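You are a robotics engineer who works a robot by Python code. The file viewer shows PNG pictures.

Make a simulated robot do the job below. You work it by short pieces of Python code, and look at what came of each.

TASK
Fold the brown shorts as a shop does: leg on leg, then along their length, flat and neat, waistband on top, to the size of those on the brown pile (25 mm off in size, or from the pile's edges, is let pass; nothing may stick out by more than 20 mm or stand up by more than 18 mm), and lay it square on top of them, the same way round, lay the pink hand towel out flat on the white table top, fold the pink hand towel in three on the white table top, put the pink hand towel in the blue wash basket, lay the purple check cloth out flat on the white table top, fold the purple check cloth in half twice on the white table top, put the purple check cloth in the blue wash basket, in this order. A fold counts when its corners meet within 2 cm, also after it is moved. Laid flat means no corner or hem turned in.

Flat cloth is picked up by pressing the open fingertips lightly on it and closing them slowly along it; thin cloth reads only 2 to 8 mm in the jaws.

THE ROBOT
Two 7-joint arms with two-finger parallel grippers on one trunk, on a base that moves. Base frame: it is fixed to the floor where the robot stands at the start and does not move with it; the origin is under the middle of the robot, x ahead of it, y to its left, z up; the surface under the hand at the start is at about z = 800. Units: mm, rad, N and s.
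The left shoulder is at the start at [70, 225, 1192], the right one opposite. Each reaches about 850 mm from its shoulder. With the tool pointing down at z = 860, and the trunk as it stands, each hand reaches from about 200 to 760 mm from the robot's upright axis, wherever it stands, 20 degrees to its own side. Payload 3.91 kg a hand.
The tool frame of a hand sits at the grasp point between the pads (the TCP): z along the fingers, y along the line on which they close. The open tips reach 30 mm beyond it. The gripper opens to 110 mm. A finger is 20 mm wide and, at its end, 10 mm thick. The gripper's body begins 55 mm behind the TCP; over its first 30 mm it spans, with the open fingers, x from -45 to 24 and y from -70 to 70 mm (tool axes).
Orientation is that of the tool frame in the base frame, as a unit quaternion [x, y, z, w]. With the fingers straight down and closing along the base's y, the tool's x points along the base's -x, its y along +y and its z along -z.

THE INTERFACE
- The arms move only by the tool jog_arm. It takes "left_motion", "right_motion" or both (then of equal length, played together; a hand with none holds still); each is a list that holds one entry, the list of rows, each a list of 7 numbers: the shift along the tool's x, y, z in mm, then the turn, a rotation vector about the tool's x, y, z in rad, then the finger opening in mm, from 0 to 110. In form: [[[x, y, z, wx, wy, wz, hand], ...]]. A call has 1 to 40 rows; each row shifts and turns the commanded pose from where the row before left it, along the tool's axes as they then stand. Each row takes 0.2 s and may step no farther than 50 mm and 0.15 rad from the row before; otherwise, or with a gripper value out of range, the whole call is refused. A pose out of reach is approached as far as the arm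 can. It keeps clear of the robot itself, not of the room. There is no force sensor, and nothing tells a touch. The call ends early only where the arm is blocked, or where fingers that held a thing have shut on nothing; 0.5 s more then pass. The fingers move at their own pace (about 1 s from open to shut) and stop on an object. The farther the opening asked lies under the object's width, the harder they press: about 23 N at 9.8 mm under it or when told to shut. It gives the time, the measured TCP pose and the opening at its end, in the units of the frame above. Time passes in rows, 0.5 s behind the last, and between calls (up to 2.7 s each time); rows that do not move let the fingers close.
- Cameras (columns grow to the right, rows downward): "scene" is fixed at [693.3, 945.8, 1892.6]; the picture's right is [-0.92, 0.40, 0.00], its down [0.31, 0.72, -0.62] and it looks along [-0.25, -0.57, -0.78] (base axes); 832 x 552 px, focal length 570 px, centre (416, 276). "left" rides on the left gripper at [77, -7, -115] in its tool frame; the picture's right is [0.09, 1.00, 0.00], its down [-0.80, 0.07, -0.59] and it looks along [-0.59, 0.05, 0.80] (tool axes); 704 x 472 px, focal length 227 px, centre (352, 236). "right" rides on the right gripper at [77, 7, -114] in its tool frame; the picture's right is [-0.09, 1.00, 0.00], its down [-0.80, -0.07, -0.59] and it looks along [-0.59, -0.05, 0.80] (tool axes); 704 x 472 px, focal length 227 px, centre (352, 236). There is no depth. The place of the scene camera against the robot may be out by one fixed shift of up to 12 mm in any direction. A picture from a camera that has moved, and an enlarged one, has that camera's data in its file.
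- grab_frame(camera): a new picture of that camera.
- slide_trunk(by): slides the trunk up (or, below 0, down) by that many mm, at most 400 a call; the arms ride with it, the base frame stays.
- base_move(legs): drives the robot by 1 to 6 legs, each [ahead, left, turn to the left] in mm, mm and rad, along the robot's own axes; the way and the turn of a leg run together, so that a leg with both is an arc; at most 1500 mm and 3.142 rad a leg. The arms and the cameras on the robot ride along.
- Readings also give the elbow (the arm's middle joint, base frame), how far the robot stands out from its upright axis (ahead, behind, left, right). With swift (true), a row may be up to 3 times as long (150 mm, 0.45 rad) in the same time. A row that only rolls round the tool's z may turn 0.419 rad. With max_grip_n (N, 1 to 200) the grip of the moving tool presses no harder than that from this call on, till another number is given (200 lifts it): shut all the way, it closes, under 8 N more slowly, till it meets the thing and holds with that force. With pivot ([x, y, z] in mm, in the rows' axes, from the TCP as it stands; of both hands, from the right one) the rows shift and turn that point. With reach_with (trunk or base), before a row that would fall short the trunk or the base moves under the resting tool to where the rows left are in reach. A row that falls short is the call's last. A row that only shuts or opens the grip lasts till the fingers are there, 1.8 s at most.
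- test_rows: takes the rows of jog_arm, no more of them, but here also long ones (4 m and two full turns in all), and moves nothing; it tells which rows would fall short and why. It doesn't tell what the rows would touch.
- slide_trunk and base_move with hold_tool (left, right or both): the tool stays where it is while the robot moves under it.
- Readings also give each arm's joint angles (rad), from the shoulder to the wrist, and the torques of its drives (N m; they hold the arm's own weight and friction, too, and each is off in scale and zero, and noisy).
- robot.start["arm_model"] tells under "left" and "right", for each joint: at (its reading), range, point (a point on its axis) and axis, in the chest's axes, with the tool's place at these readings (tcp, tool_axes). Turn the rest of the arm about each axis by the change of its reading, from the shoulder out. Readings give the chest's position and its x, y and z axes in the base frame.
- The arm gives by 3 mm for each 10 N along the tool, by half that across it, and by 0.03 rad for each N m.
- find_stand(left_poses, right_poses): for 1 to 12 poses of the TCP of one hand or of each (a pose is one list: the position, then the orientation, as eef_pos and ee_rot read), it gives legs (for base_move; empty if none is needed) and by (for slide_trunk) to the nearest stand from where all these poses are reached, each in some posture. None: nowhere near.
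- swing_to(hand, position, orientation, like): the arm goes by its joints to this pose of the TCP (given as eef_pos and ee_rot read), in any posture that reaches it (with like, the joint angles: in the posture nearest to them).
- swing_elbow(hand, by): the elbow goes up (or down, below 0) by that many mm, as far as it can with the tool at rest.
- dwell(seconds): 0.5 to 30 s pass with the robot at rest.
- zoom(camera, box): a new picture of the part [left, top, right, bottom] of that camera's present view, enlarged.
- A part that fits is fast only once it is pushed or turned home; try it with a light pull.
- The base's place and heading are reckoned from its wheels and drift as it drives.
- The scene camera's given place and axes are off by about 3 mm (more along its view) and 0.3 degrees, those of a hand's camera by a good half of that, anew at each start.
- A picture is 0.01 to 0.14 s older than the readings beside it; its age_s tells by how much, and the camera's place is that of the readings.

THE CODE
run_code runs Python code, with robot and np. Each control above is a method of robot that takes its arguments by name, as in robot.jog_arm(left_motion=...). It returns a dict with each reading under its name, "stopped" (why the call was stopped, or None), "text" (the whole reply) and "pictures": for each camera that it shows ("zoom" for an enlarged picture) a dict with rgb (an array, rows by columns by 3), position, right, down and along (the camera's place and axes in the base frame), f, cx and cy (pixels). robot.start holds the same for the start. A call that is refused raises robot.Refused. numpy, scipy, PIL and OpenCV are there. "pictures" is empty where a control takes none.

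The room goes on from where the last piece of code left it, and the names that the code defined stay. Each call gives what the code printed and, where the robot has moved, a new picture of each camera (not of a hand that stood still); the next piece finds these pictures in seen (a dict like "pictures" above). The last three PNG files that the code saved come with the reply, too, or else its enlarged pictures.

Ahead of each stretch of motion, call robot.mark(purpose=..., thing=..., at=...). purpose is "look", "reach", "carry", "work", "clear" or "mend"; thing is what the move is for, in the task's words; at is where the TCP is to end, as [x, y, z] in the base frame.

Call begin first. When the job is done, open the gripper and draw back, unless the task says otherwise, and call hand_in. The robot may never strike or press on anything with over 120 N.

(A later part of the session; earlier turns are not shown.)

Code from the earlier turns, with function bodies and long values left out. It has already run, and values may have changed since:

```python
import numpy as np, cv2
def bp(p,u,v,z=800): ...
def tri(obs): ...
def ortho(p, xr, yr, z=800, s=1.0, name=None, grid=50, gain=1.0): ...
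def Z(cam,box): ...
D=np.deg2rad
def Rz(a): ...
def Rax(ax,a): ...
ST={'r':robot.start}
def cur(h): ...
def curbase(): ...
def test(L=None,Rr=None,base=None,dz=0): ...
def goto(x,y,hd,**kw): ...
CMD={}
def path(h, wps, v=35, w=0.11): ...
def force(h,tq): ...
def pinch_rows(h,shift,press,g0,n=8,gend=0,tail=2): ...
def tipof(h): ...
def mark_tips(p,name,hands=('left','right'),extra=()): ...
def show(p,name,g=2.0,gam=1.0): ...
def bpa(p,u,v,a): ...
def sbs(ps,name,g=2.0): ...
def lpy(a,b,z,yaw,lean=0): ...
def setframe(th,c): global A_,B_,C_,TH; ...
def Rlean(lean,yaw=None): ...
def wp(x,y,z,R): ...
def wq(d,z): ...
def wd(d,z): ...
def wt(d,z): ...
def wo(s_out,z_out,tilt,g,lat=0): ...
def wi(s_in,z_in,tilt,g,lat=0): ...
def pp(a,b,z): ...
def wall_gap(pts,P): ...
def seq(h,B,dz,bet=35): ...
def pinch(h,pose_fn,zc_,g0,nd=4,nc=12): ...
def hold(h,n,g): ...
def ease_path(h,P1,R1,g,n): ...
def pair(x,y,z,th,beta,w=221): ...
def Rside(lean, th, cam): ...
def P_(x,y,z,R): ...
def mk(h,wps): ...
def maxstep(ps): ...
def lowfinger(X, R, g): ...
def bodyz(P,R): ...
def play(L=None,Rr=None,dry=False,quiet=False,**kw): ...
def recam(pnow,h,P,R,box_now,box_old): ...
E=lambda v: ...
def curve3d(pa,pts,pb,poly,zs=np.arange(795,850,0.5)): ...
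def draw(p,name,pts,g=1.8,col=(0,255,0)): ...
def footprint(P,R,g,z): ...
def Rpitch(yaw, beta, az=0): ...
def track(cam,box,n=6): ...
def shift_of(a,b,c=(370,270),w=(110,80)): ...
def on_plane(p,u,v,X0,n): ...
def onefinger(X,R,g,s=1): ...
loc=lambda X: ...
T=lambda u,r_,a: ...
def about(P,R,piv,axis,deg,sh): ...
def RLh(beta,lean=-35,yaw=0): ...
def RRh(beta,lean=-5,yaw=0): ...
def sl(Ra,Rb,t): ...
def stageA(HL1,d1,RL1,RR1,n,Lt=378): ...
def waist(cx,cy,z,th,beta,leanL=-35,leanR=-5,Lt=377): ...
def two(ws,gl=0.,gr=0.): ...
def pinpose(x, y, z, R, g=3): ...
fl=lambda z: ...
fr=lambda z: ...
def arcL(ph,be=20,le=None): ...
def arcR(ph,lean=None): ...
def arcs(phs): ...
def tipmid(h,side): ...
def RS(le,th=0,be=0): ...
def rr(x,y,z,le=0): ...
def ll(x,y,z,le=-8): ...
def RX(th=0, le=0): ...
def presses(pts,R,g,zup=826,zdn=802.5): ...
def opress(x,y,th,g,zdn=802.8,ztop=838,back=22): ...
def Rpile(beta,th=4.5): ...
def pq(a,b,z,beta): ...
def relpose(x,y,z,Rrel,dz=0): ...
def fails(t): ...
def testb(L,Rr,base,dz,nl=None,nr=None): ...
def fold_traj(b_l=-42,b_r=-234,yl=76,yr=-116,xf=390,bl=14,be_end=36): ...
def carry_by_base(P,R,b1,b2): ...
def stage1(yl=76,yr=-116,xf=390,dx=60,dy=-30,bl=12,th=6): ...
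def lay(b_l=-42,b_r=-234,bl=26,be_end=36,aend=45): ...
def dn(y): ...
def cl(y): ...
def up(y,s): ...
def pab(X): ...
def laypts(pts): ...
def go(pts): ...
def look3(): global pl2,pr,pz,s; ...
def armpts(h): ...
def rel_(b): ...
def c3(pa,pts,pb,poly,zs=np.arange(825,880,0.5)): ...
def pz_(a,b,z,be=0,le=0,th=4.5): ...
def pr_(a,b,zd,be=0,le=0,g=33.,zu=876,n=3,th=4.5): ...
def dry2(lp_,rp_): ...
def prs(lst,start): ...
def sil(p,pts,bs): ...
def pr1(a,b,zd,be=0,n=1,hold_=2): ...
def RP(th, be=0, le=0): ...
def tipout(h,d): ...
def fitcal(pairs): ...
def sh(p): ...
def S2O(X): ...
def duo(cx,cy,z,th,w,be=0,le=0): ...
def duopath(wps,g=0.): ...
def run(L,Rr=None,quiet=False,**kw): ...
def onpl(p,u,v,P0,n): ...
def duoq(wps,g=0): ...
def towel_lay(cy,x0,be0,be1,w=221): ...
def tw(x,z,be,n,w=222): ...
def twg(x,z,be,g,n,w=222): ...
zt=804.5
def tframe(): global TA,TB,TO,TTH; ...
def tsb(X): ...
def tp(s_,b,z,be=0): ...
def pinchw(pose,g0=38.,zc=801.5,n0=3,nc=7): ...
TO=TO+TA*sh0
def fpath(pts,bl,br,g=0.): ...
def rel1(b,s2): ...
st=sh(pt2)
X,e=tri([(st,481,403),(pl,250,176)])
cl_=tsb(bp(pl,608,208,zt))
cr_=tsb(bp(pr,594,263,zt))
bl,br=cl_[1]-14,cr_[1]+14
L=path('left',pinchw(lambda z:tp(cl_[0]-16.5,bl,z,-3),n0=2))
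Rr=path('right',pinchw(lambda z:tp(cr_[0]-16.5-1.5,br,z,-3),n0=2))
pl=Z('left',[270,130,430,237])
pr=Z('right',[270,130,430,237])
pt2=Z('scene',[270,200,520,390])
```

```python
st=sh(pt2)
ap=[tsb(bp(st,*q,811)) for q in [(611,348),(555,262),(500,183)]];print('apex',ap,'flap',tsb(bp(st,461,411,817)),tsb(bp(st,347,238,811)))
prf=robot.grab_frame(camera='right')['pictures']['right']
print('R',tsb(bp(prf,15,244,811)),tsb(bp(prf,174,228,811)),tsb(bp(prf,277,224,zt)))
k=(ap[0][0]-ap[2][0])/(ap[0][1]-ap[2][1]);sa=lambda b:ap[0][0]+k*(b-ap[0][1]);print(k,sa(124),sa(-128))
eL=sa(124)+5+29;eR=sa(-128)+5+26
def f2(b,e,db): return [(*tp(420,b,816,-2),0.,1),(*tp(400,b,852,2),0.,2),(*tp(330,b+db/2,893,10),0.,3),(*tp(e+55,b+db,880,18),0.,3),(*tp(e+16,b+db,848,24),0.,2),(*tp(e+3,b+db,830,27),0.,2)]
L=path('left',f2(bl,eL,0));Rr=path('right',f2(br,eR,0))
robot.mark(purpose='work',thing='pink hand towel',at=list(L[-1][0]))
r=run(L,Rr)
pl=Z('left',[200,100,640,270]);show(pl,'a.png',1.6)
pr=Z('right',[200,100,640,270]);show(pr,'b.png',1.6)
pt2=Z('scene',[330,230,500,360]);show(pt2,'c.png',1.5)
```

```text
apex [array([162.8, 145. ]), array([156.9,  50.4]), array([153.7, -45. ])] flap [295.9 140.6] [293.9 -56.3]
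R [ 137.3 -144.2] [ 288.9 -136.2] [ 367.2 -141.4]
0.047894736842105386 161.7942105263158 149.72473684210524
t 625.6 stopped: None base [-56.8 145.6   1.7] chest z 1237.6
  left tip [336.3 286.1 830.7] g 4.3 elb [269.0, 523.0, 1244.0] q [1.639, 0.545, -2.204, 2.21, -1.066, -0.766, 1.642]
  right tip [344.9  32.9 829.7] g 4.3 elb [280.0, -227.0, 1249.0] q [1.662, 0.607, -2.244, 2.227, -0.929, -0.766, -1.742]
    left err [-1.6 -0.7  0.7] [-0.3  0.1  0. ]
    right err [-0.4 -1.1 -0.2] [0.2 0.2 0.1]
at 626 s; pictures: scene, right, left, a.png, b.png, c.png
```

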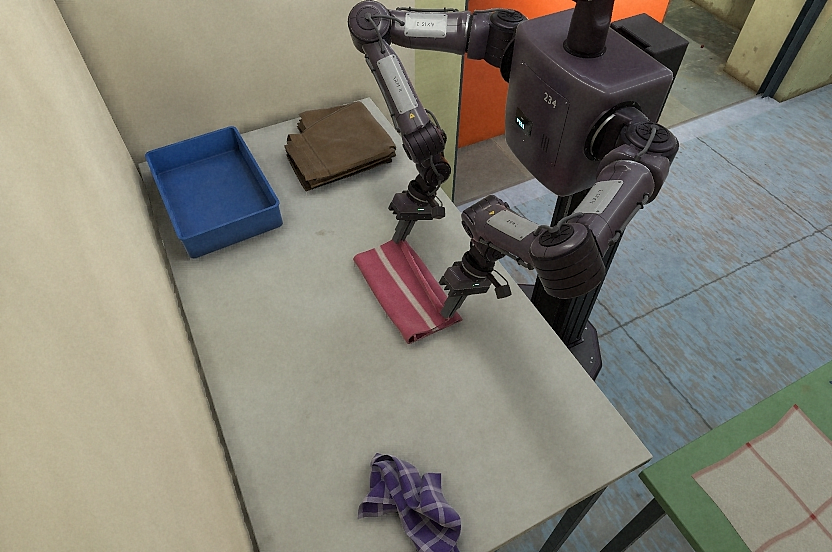

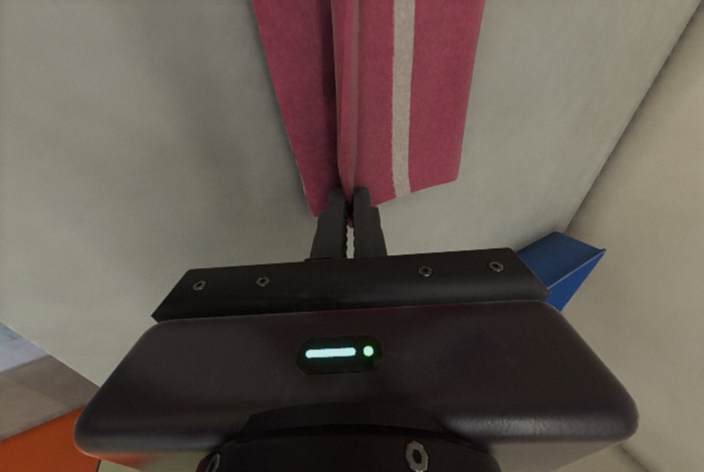

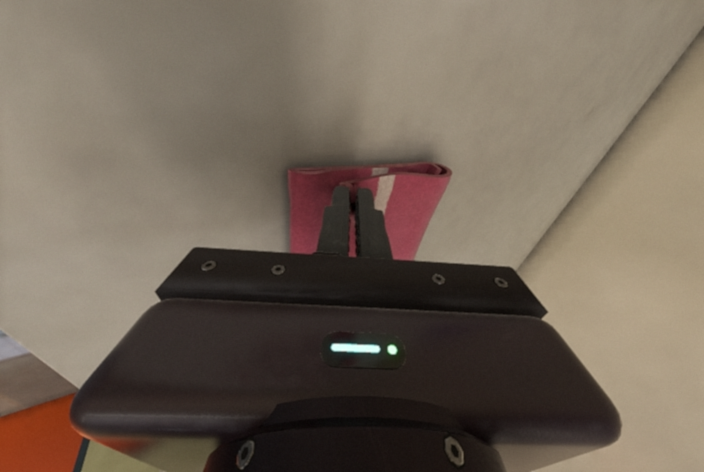

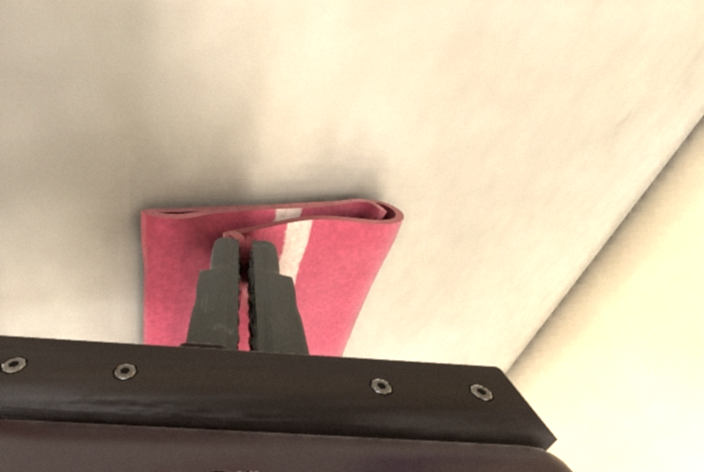

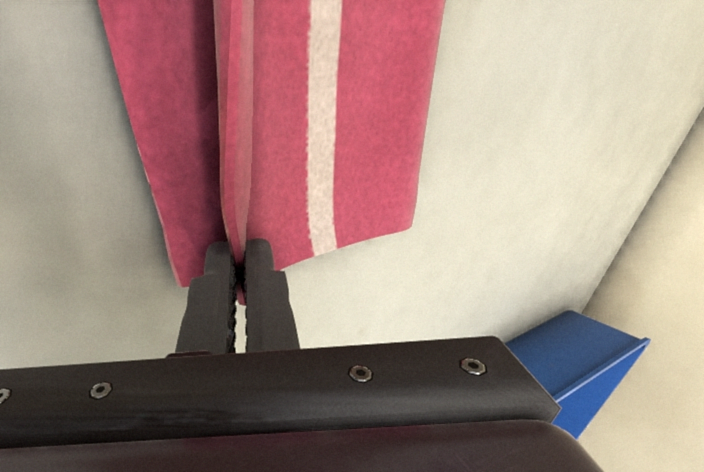

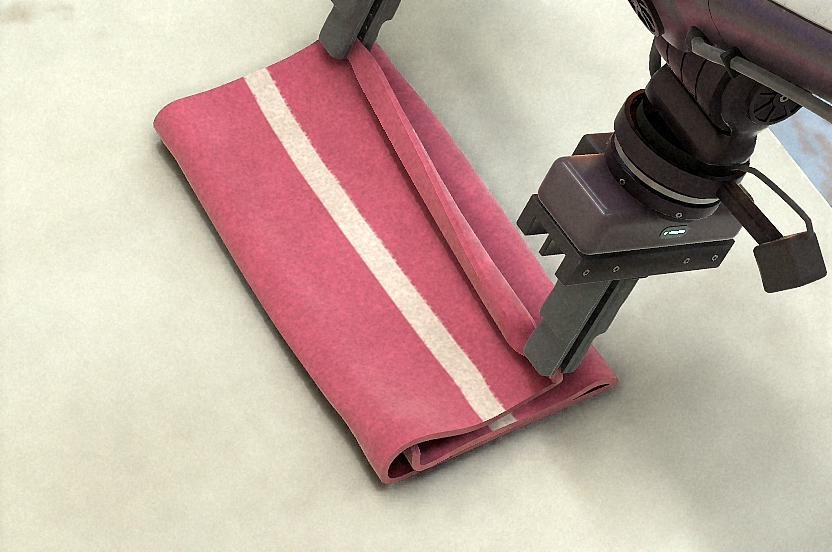

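```python
st=sh(pt2)
for n,a,b in [('apex1',(618,382),(141,212)),('stripe edge side',(505,411),(288,222)),('apex2',(384,478),(403,216)),('inner corner',(412,452),(378,205))]:
    X,e=tri([(st,*a),(pl,*b)]);print(n,tsb(X),X[2].round(1),e)
for n,a,b in [('R stripe',(266,68),(315,254)),('R apex2',(155,122),(411,228))]:
    X,e=tri([(st,*a),(pr,*b)]);print(n,tsb(X),X[2].round(1),e)
print('R apex1',[tsb(bp(pr,180,285,z)) for z in (806,811)])
```

```text
apex1 [158.9 141.2] 803.1 [np.float64(0.4), np.float64(0.4)]
stripe edge side [226.9 135. ] 817.0 [np.float64(0.1), np.float64(0.1)]
apex2 [303.3 136.2] 819.4 [np.float64(4.3), np.float64(4.3)]
inner corner [283.7 137.4] 819.9 [np.float64(2.4), np.float64(2.4)]
R stripe [ 227.6 -139.5] 823.6 [np.float64(0.5), np.float64(0.5)]
R apex2 [ 300.5 -143.7] 817.0 [np.float64(3.8), np.float64(3.8)]
R apex1 [array([ 159.5, -143.3]), array([ 158.4, -140.5])]
at 626 s; pictures: none, as the robot has not moved
```

```python
def rel2(b,e): return [(*tp(e+8,b+2,828,27),0.,2),(*tp(e+8,b+2,829,27),28.,2),(*tp(e-3,b+2,836,27),38.,1),(*tp(e-28,b+2,864,22),38.,2),(*tp(e+10,b+6*np.sign(b),905,6),42.,3)]
L=path('left',rel2(bl,eL));Rr=path('right',rel2(br,eR))
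robot.mark(purpose='clear',thing='pink hand towel',at=list(L[-1][0]))
r=run(L,Rr)
pl=Z('left',[250,100,500,268]);show(pl,'a.png',1.6)
pr=Z('right',[250,60,500,228]);show(pr,'b.png',1.6)
pt2=Z('scene',[330,230,500,360]);show(pt2,'c.png',1.5)
```

```text
t 634.0 stopped: None base [-56.8 145.6   1.7] chest z 1238.6
  left tip [343.8 293.3 904.6] g 42.1 elb [244.0, 553.0, 1293.0] q [1.826, 0.668, -2.002, 2.124, -1.225, -0.072, 1.473]
  right tip [352.1  27.7 903.9] g 41.4 elb [267.0, -238.0, 1298.0] q [1.848, 0.658, -2.032, 2.126, -1.19, -0.066, -1.78]
    left err [-0.4 -0.1 -0.3] [-0.1  0.3 -0.1]
    right err [-0.7 -0.8 -1.1] [-0.   0.1  0. ]
at 634 s; pictures: scene, right, left, a.png, b.png, c.png
```

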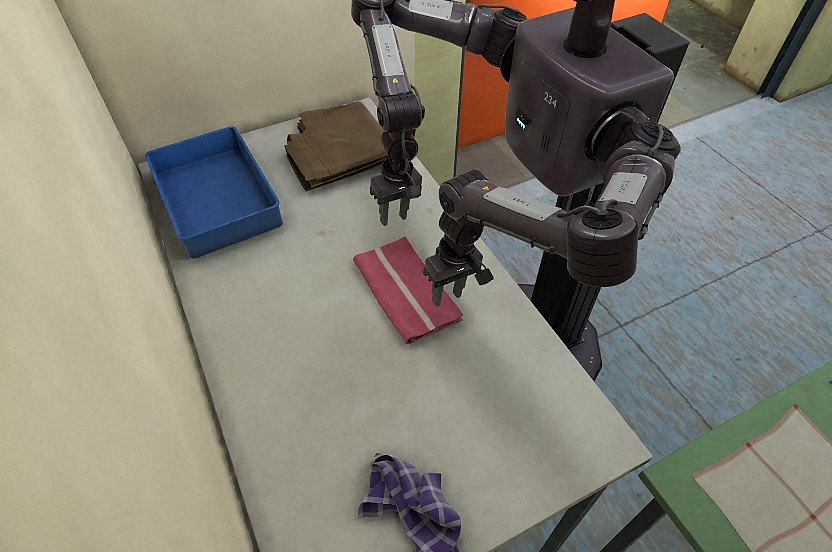

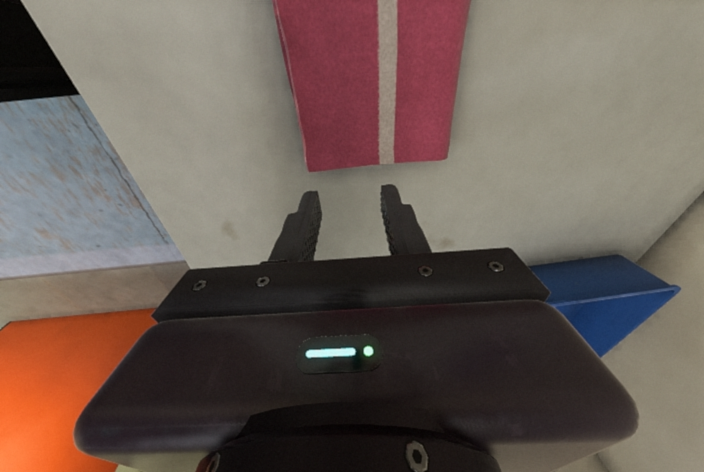

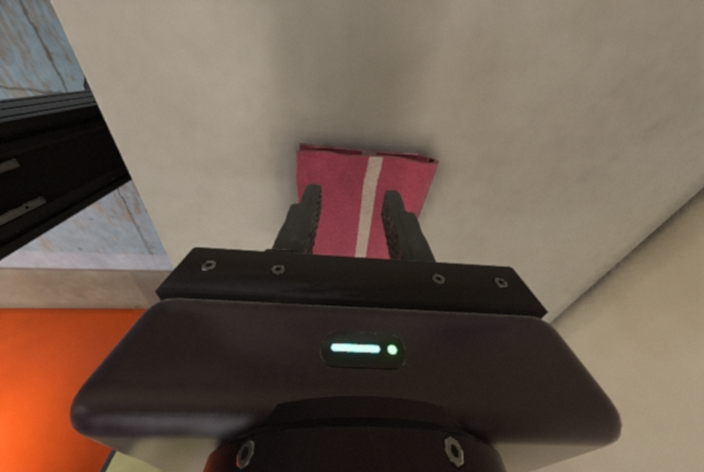

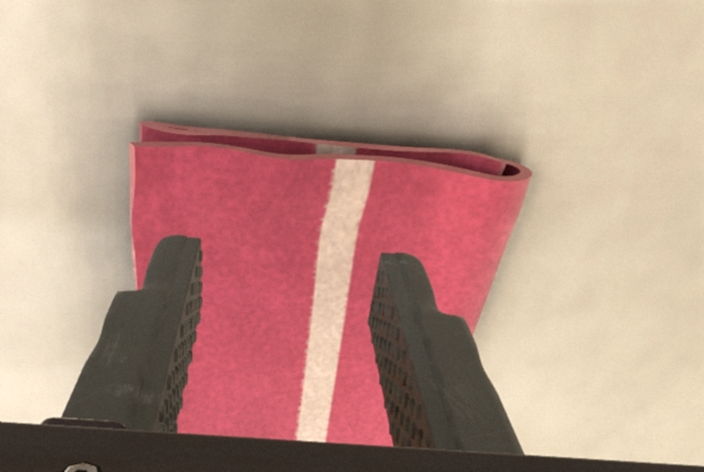

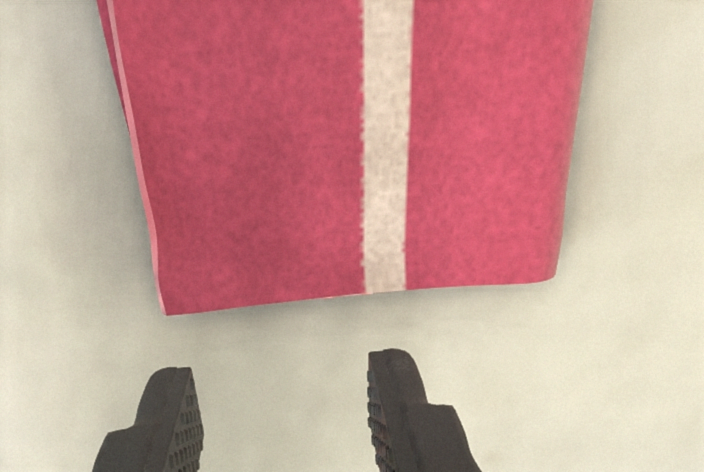

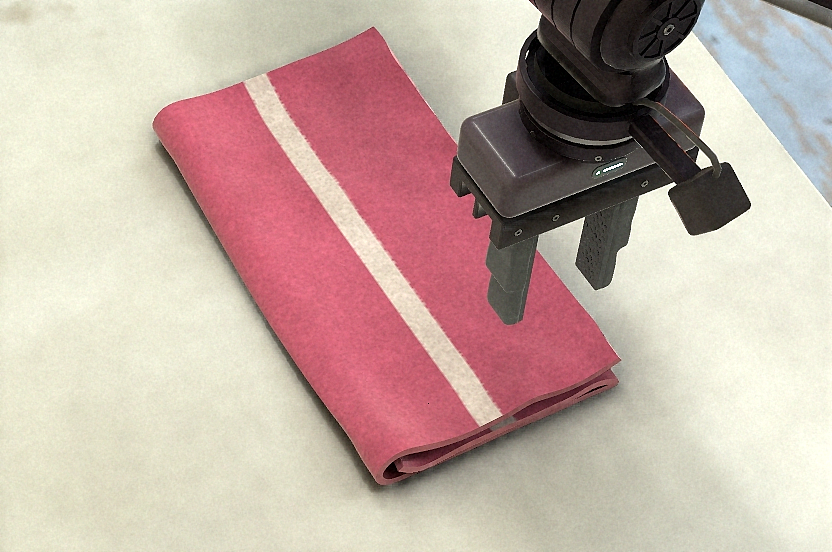

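```python
st=sh(pt2)
for n,a,b in [('top L',(620,360),(131,144)),('apex1 L',(618,382),(141,124)),('inner L',(396,463),(501,162)),('apex2 L',(380,480),(531,175)),('mid top',(500,417),(336,158))]:
    X,e=tri([(st,*a),(pl,*b)]);print(n,tsb(X),X[2].round(1),e)
for n,a,b in [('top R',(374,27),(165,315)),('apex2 R',(155,120),(552,278)),('mid',(267,73),(366,294))]:
    X,e=tri([(st,*a),(pr,*b)]);print(n,tsb(X),X[2].round(1),e)
pb=Z('scene',[135,115,300,265]);show(pb,'a.png',1.4)
ortho(sh(pb),(560,900),(-560,-100),884,1.6,'b.png',gain=1.4);ortho(sh(pb),(560,900),(-560,-100),803,1.6,'c.png',gain=1.4);None
```

```text
top L [157.4 139. ] 819.8 [np.float64(0.2), np.float64(0.2)]
apex1 L [159.4 141.7] 803.9 [np.float64(0.4), np.float64(0.4)]
inner L [293.3 137.5] 818.2 [np.float64(1.8), np.float64(1.8)]
apex2 L [305.6 136.8] 816.2 [np.float64(2.4), np.float64(2.4)]
mid top [230.5 136.4] 815.3 [np.float64(0.2), np.float64(0.2)]
top R [ 154.5 -139.1] 819.8 [np.float64(0.1), np.float64(0.1)]
apex2 R [ 300.  -143.4] 815.1 [np.float64(1.4), np.float64(1.4)]
mid [ 227.7 -139.8] 819.1 [np.float64(1.0), np.float64(1.0)]
at 634 s; pictures: a.png, b.png, c.png
```

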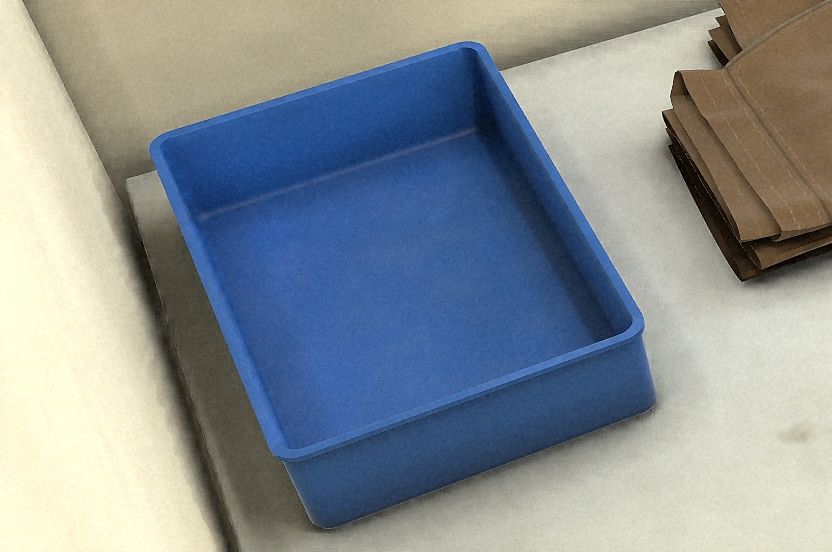

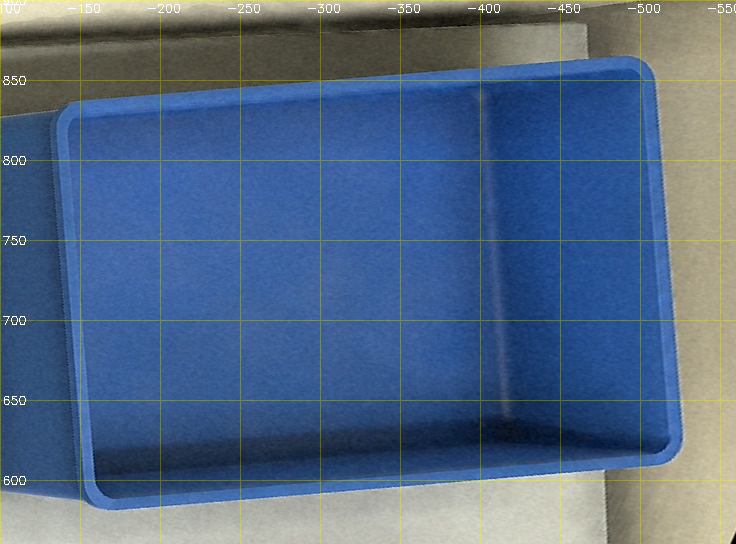

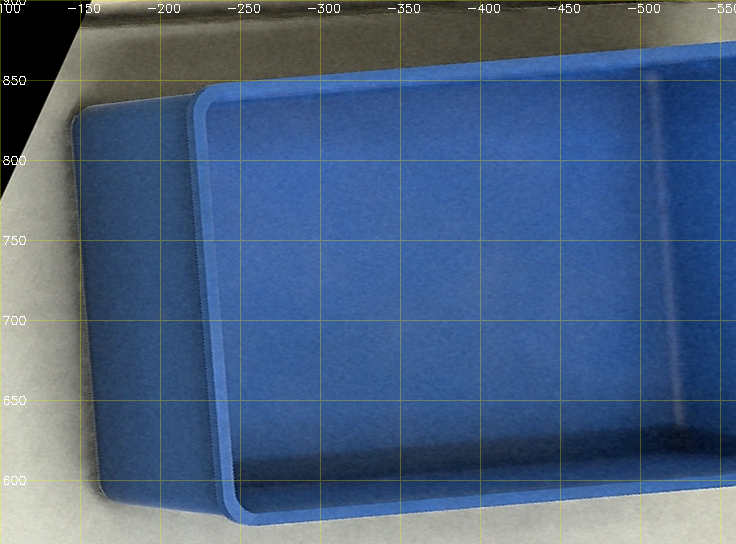

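```python
BC=np.array([703.,-335.]);BTH=4.4
def stretch(c,th,z,half,le=0,be=0):
    n=np.array([-np.sin(D(th)),np.cos(D(th))]);a=np.array([np.cos(D(th)),np.sin(D(th)),0])
    out=[]
    for sg in (1,-1):
        R=Rax(np.array([a[1],-a[0],0]),be)@Rside(-sg*le,th,-1);p=np.asarray(c)+sg*half*n
        out.append(P_(p[0],p[1],z,R))
    return out
nl=[(*P_(340,290,900,RS(0,50)),40,None),(*P_(340,290,900,RS(0,5)),40,None),(*relpose(560,110,940,RS(0,0)),40,None)]
nr=[(*P_(350,30,900,RS(0,50)),40,None),(*P_(350,30,900,RS(0,5)),40,None),(*relpose(560,-110,940,RS(0,0)),40,None)]
for base in [(40,-230,0),(40,-200,-8),(40,-150,-15),(20,-240,-4)]:
  for dz in (0,-50):
    for be in (0,8):
        ps_=[stretch(BC,BTH,z,109,0,be) for z in (935,815)]
        print(base,dz,be,fails(test(nl+[(*p[0],10) for p in ps_],nr+[(*p[1],10) for p in ps_],base=base,dz=dz)))
```

```text
(40, -230, 0) 0 0 {'left': ('4, 5', 'joint 3 at its end (1 is at the shoulder)', '12.0')}
(40, -230, 0) 0 8 {}
(40, -230, 0) -50 0 {'left': ('4, 5', 'joint 3 at its end (1 is at the shoulder)', '13.0')}
(40, -230, 0) -50 8 {}
(40, -200, -8) 0 0 {'left': ('5', 'joint 3 at its end (1 is at the shoulder)', '20.0'), 'right': ('4, 5', 'joint 3 at its end (1 is at the shoulder)', '24.0')}
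(40, -200, -8) 0 8 {}
(40, -200, -8) -50 0 {'right': ('4, 5', 'joint 3 at its end (1 is at the shoulder)', '25.0')}
(40, -200, -8) -50 8 {}
(40, -150, -15) 0 0 {'right': ('4, 5', 'joint 3 at its end (1 is at the shoulder)', '54.0')}
(40, -150, -15) 0 8 {'right': ('4, 5', 'joint 3 at its end (1 is at the shoulder)', '12.0')}
(40, -150, -15) -50 0 {'right': ('4, 5', 'joint 3 at its end (1 is at the shoulder)', '56.0')}
(40, -150, -15) -50 8 {'right': ('4, 5', 'joint 3 at its end (1 is at the shoulder)', '14.0')}
(20, -240, -4) 0 0 {'left': ('4, 5', 'joint 3 at its end (1 is at the shoulder)', '10.0'), 'right': ('4, 5', 'joint 3 at its end (1 is at the shoulder)', '29.0')}
(20, -240, -4) 0 8 {}
(20, -240, -4) -50 0 {'left': ('4, 5', 'joint 3 at its end (1 is at the shoulder)', '12.0'), 'right': ('4, 5', 'joint 3 at its end (1 is at the shoulder)', '32.0')}
(20, -240, -4) -50 8 {}
at 634 s; pictures: scene
```

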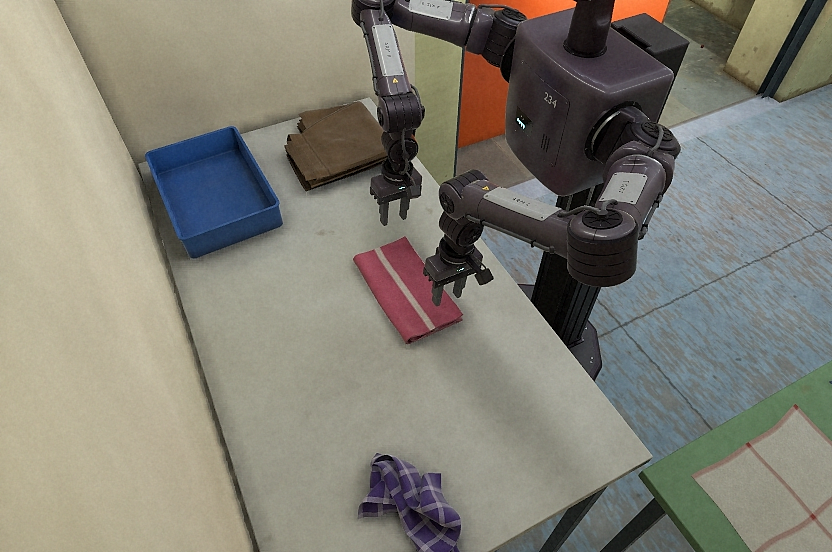

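```python
def endpose(s_,b_in,sg,z,g,le,th=None,O=None):
    R=Rside(-sg*le,TTH,-1);p=TO+s_*TA+b_in*TB;yo=R[:,1]*np.sign(R[:2,1]@TB*sg)
    return P_(*(np.array([p[0],p[1],z])+yo*g/2),R)
def endpinch(s_,b_in,sg,z,g0=43.,le0=10.5,le1=15.,gend=13.,nc=8):
    w=[(*endpose(s_,b_in,sg,z+45,g0,le0),g0,11),(*endpose(s_,b_in,sg,z+12,g0,le0),g0,2),(*endpose(s_,b_in,sg,z,g0,le0),g0,2),(*endpose(s_,b_in,sg,z,g0,le0),g0-3,1)]
    gs=np.linspace(g0,gend,nc+1)[1:]
    for i,g in enumerate(gs):
        le=min(le1,np.rad2deg(np.arcsin((g0+10)*np.sin(D(le0))/(g+10))))
        w.append((*endpose(s_,b_in,sg,z,g,le),float(max(0,g-4.5)),1))
    w.append((*endpose(s_,b_in,sg,z+.5,gend,le),0.,1));w.append((*endpose(s_,b_in,sg,z+.5,gend,le),0.,2))
    return w
L=path('left',endpinch(231,100.5,1,807.5));Rr=path('right',endpinch(228,-103.5,-1,807.5))
print(maxstep(L),maxstep(Rr),len(L))
robot.mark(purpose='reach',thing='pink hand towel',at=list(L[-1][0]))
r=run(L[:15],Rr[:15]);L2,R2=L[15:],Rr[15:]
pl=Z('left',[230,90,470,251]);show(pl,'a.png',1.6)
pr=Z('right',[230,90,470,251]);show(pr,'b.png',1.6)
pt2=Z('scene',[330,230,500,360]);show(pt2,'c.png',1.5)
```

```text
(np.float64(0.143), np.float64(16.5)) (np.float64(0.145), np.float64(16.5)) 27
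t 637.5 stopped: None base [-56.8 145.6   1.7] chest z 1242.2
  left tip [370.  286.8 805.7] g 42.5 elb [248.0, 556.0, 1248.0] q [1.641, 0.674, -2.173, 1.848, -0.841, -0.026, -0.393]
  right tip [388.3  40.4 805.3] g 41.4 elb [267.0, -245.0, 1211.0] q [1.471, 0.689, -1.934, 1.756, -1.009, -0.051, -0.6]
    left err [-0.3 -0.2  2.1] [-0.2 -0.1 -0.1]
    right err [-0.8 -1.2  1.7] [0.1 0.1 0.1]
at 637 s; pictures: scene, right, left, a.png, b.png, c.png
```

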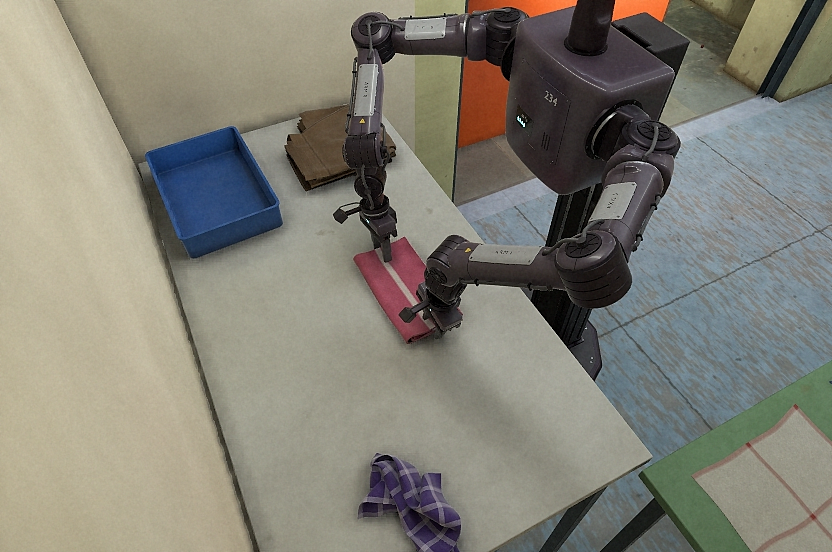

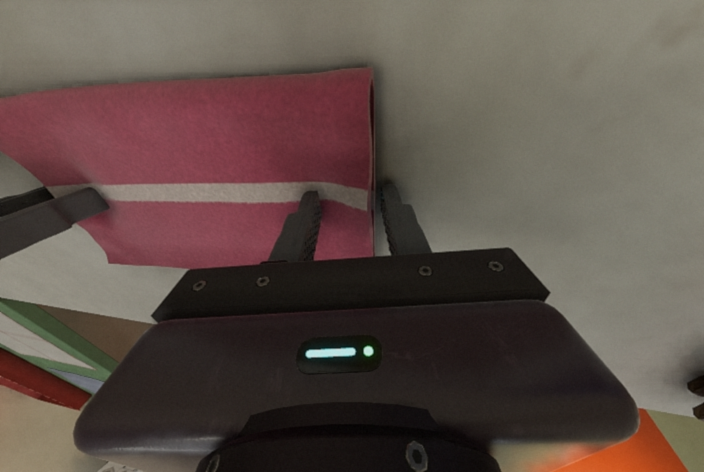

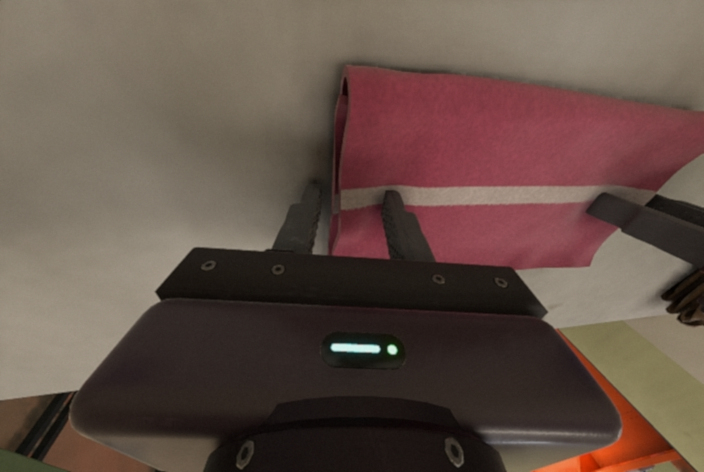

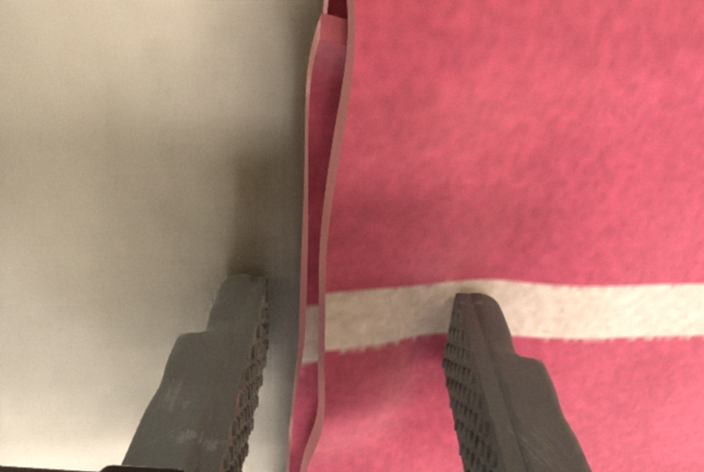

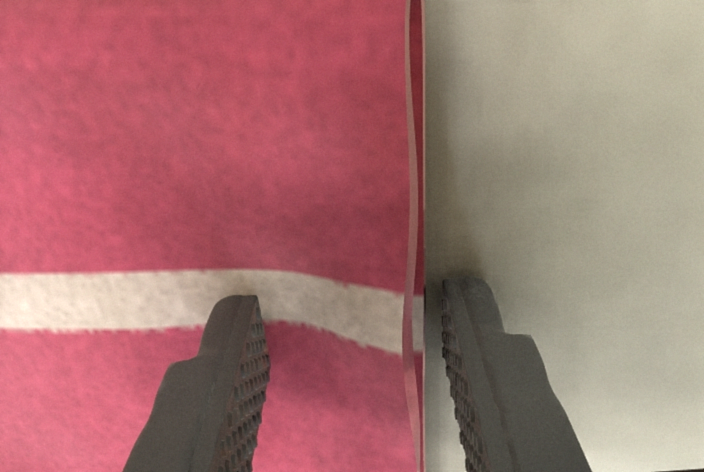

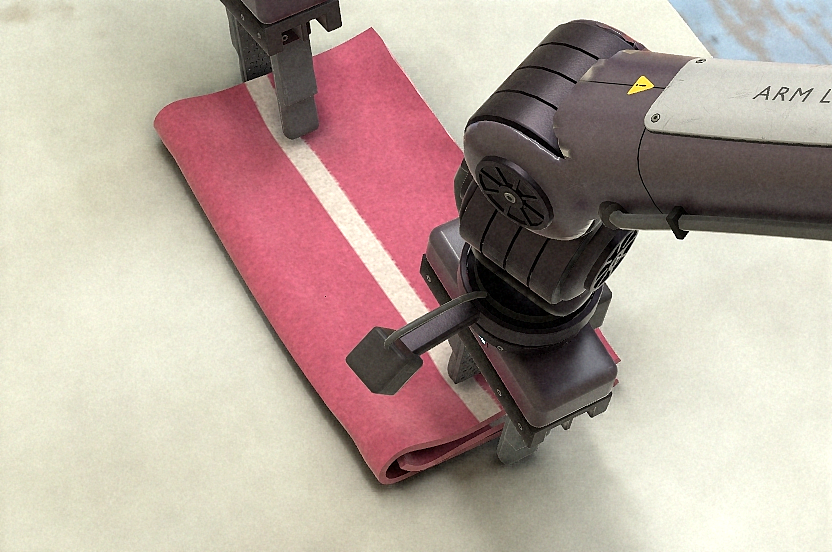

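```python
r=run(L2,R2)
pl=Z('left',[230,60,470,221]);show(pl,'a.png',1.6)
pr=Z('right',[230,60,470,221]);show(pr,'b.png',1.6)
pt2=Z('scene',[330,230,500,360]);show(pt2,'c.png',1.5)
```

```text
t 641.1 stopped: None base [-56.8 145.6   1.7] chest z 1241.7
  left tip [371.4 271.7 807.5] g 13.0 elb [243.0, 562.0, 1242.0] q [1.618, 0.703, -2.152, 1.852, -0.784, -0.007, -0.421]
  right tip [388.2  55.7 807.3] g 8.6 elb [262.0, -251.0, 1206.0] q [1.447, 0.714, -1.911, 1.763, -0.951, -0.024, -0.623]
    left err [-0.2 -0.5  1.2] [-0.2 -0.1 -0.2]
    right err [ 0.3 -0.7  1. ] [ 0.2 -0.2 -0. ]
at 641 s; pictures: scene, right, left, a.png, b.png, c.png
```

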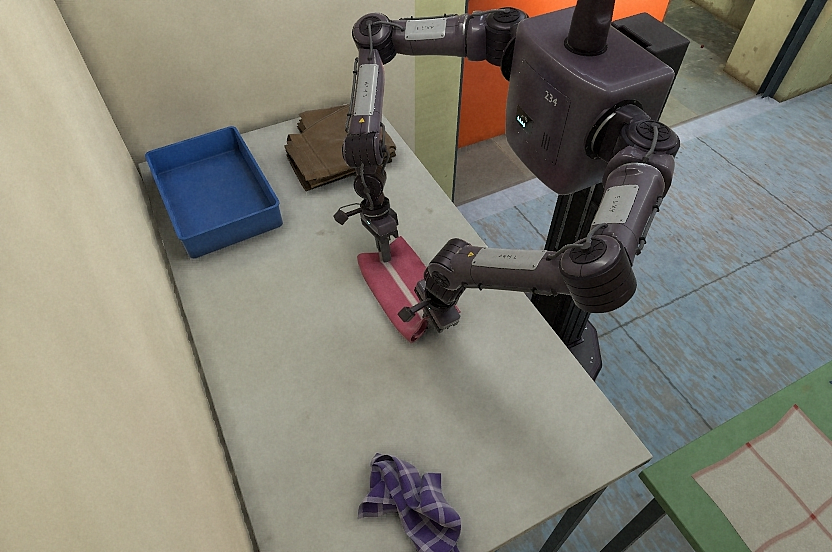

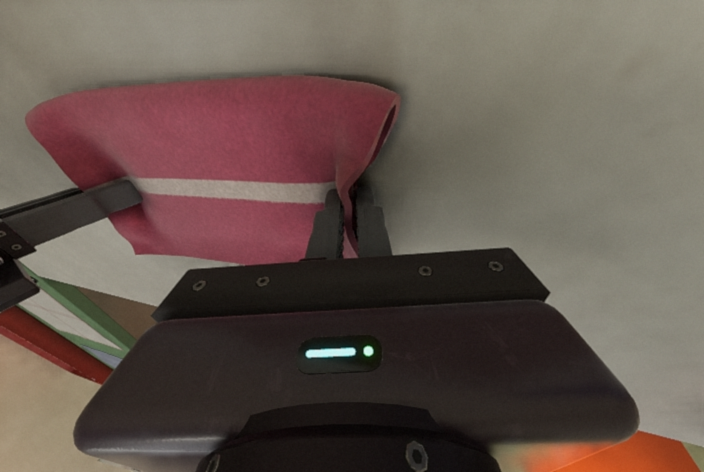

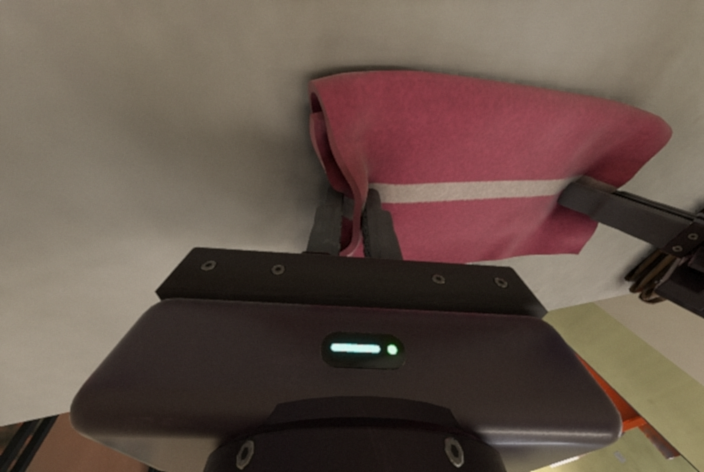

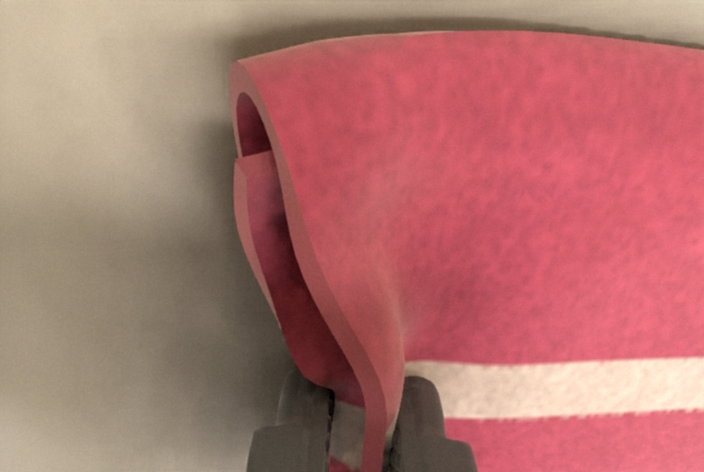

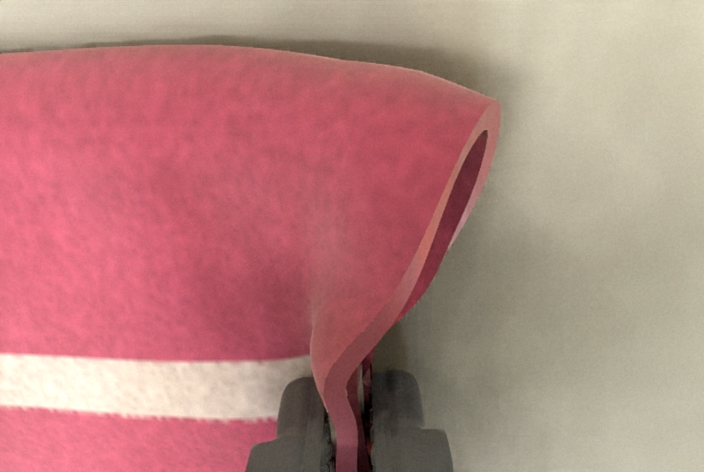

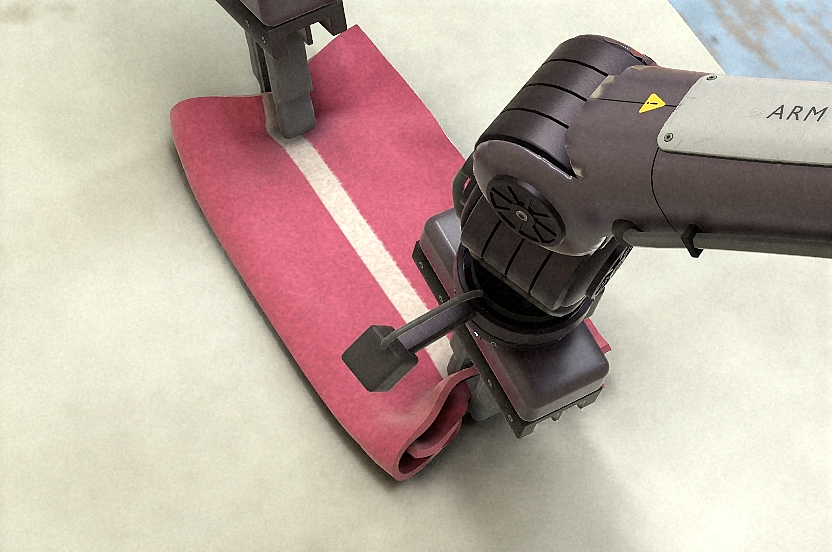

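```python
tl=cur('left')[0]+30*cur('left')[1][:,2];tr=cur('right')[0]+30*cur('right')[1][:,2]
c0=((tl+tr)/2)[:2];half=np.linalg.norm((tl-tr)[:2])/2;th0=np.rad2deg(np.arctan2(-(tl-tr)[0],(tl-tr)[1]));print(c0,half,th0)
def spath(wps,g=0.):
    Lw=[];Rw=[]
    for c,th,z,hf,le,be,n in wps:
        a,b=stretch(c,th,z,hf,le,be);Lw.append((*a,g,n));Rw.append((*b,g,n))
    return path('left',Lw),path('right',Rw)
robot.mark(purpose='carry',thing='pink hand towel',at=[700,-226,845])
L,Rr=spath([(c0,th0,818,half,15,0,1),(c0+[15,0],th0,890,half+1,15,0,4)])
r=run(L,Rr)
pl=Z('left',[230,30,640,260]);show(pl,'a.png',1.6)
pr=Z('right',[70,30,480,260]);show(pr,'b.png',1.6)
pt2=Z('scene',[310,200,490,350]);show(pt2,'c.png',1.5)
```

```text
[379.8 163.7] 108.29454862824562 4.455082633389448
t 642.6 stopped: None base [-56.8 145.6   1.7] chest z 1241.6
  left tip [385.6 272.  890.7] g 12.2 elb [229.1, 574.0, 1280.0] q [1.778, 0.759, -2.054, 1.932, -0.949, 0.119, -0.363]
  right tip [402.8  53.4 889.6] g 7.9 elb [258.0, -260.0, 1241.0] q [1.588, 0.752, -1.81, 1.836, -1.127, 0.086, -0.543]
    left err [-0.6 -0.5  0.6] [-0.3  0.1  0. ]
    right err [-0.4 -1.3 -0.4] [-0.2  0.1  0.2]
at 643 s; pictures: scene, right, left, a.png, b.png, c.png
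```

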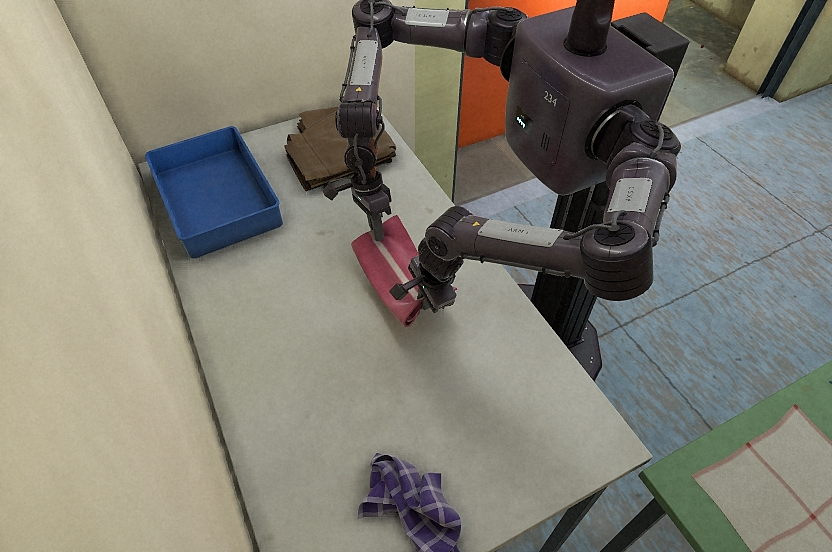

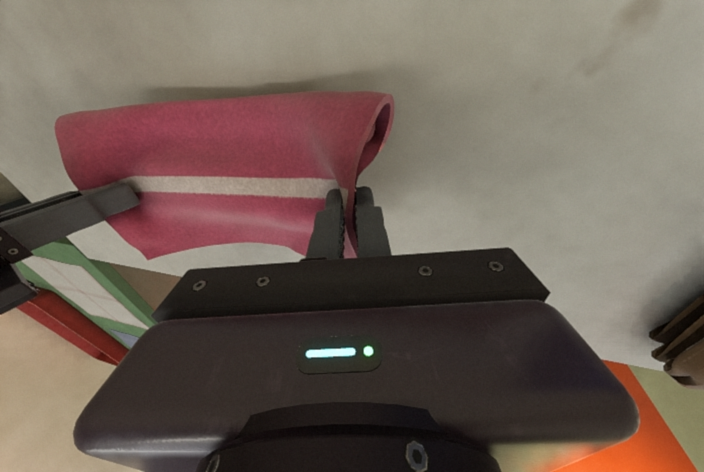

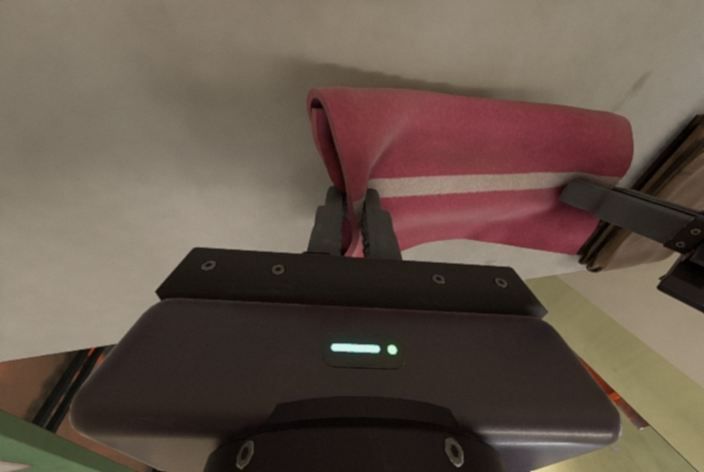

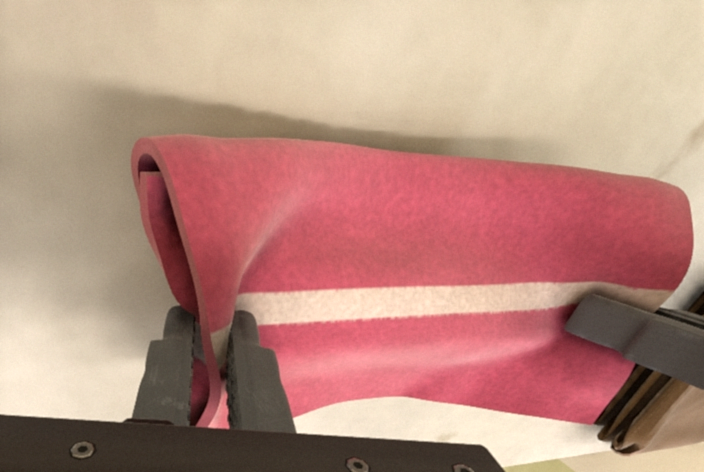

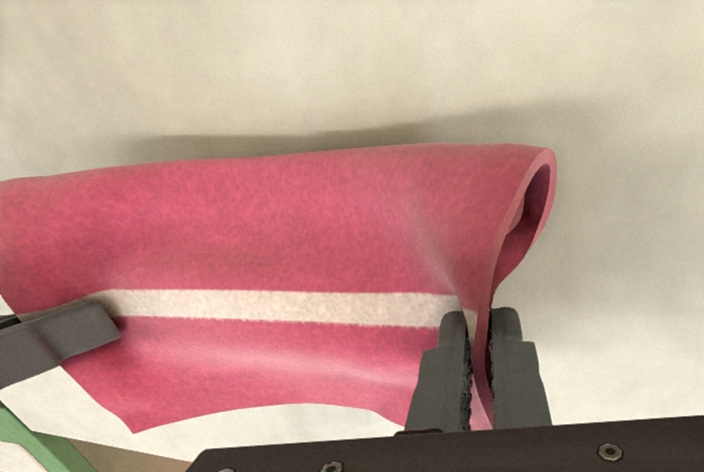

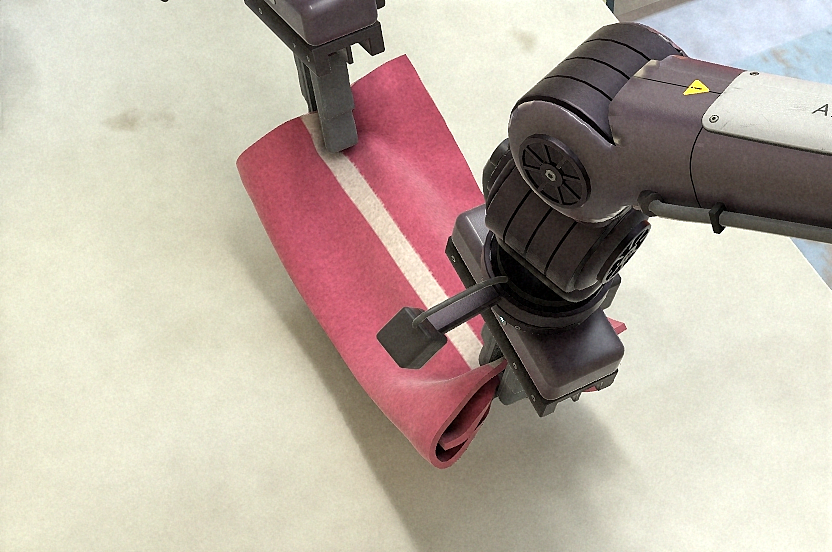

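```python
cb=curbase();cc=np.array(cb[:2])+Rz(cb[2])[:2,:2]@np.array([625,-40])
L,Rr=spath([(c0+[90,-15],th0+1,955,half+1,12,4,3),(cc,9,980,half+1,8,9,5)])
r=run(L,Rr,quiet=True)
print(ST['r']['left_gripper_width'],ST['r']['right_gripper_width'],ST['r']['right_elbow'])
goto(35,-215,-5);CMD.clear();print(wall_gap(*armpts('right')))
pl=robot.grab_frame(camera='left')['pictures']['left'];pr=robot.grab_frame(camera='right')['pictures']['right']
pt2=Z('scene',[135,60,345,270]);show(pt2,'c.png',1.5)
```

```text
12.6 7.9 [297.0, -183.0, 1293.0]
t 652.5 stopped: stopped in leg 1: the robot was blocked (the scanner: something stands in an arm's way); the commanded pose is now the measured one base [  34.9 -189.9   -5.5] chest z 1239.3
  left tip [ 643.3 -184.4  980. ] g 12.6 elb [405.0, 73.0, 1326.0] q [1.902, 0.314, -2.012, 1.342, -1.107, 0.288, -0.38]
  right tip [ 651.3 -401.6  978.2] g 7.6 elb [339.0, -564.0, 1292.0] q [1.784, 0.456, -1.866, 1.164, -1.246, 0.281, -0.963]
48.19075909491744
at 653 s; pictures: scene, right, left, c.png
```

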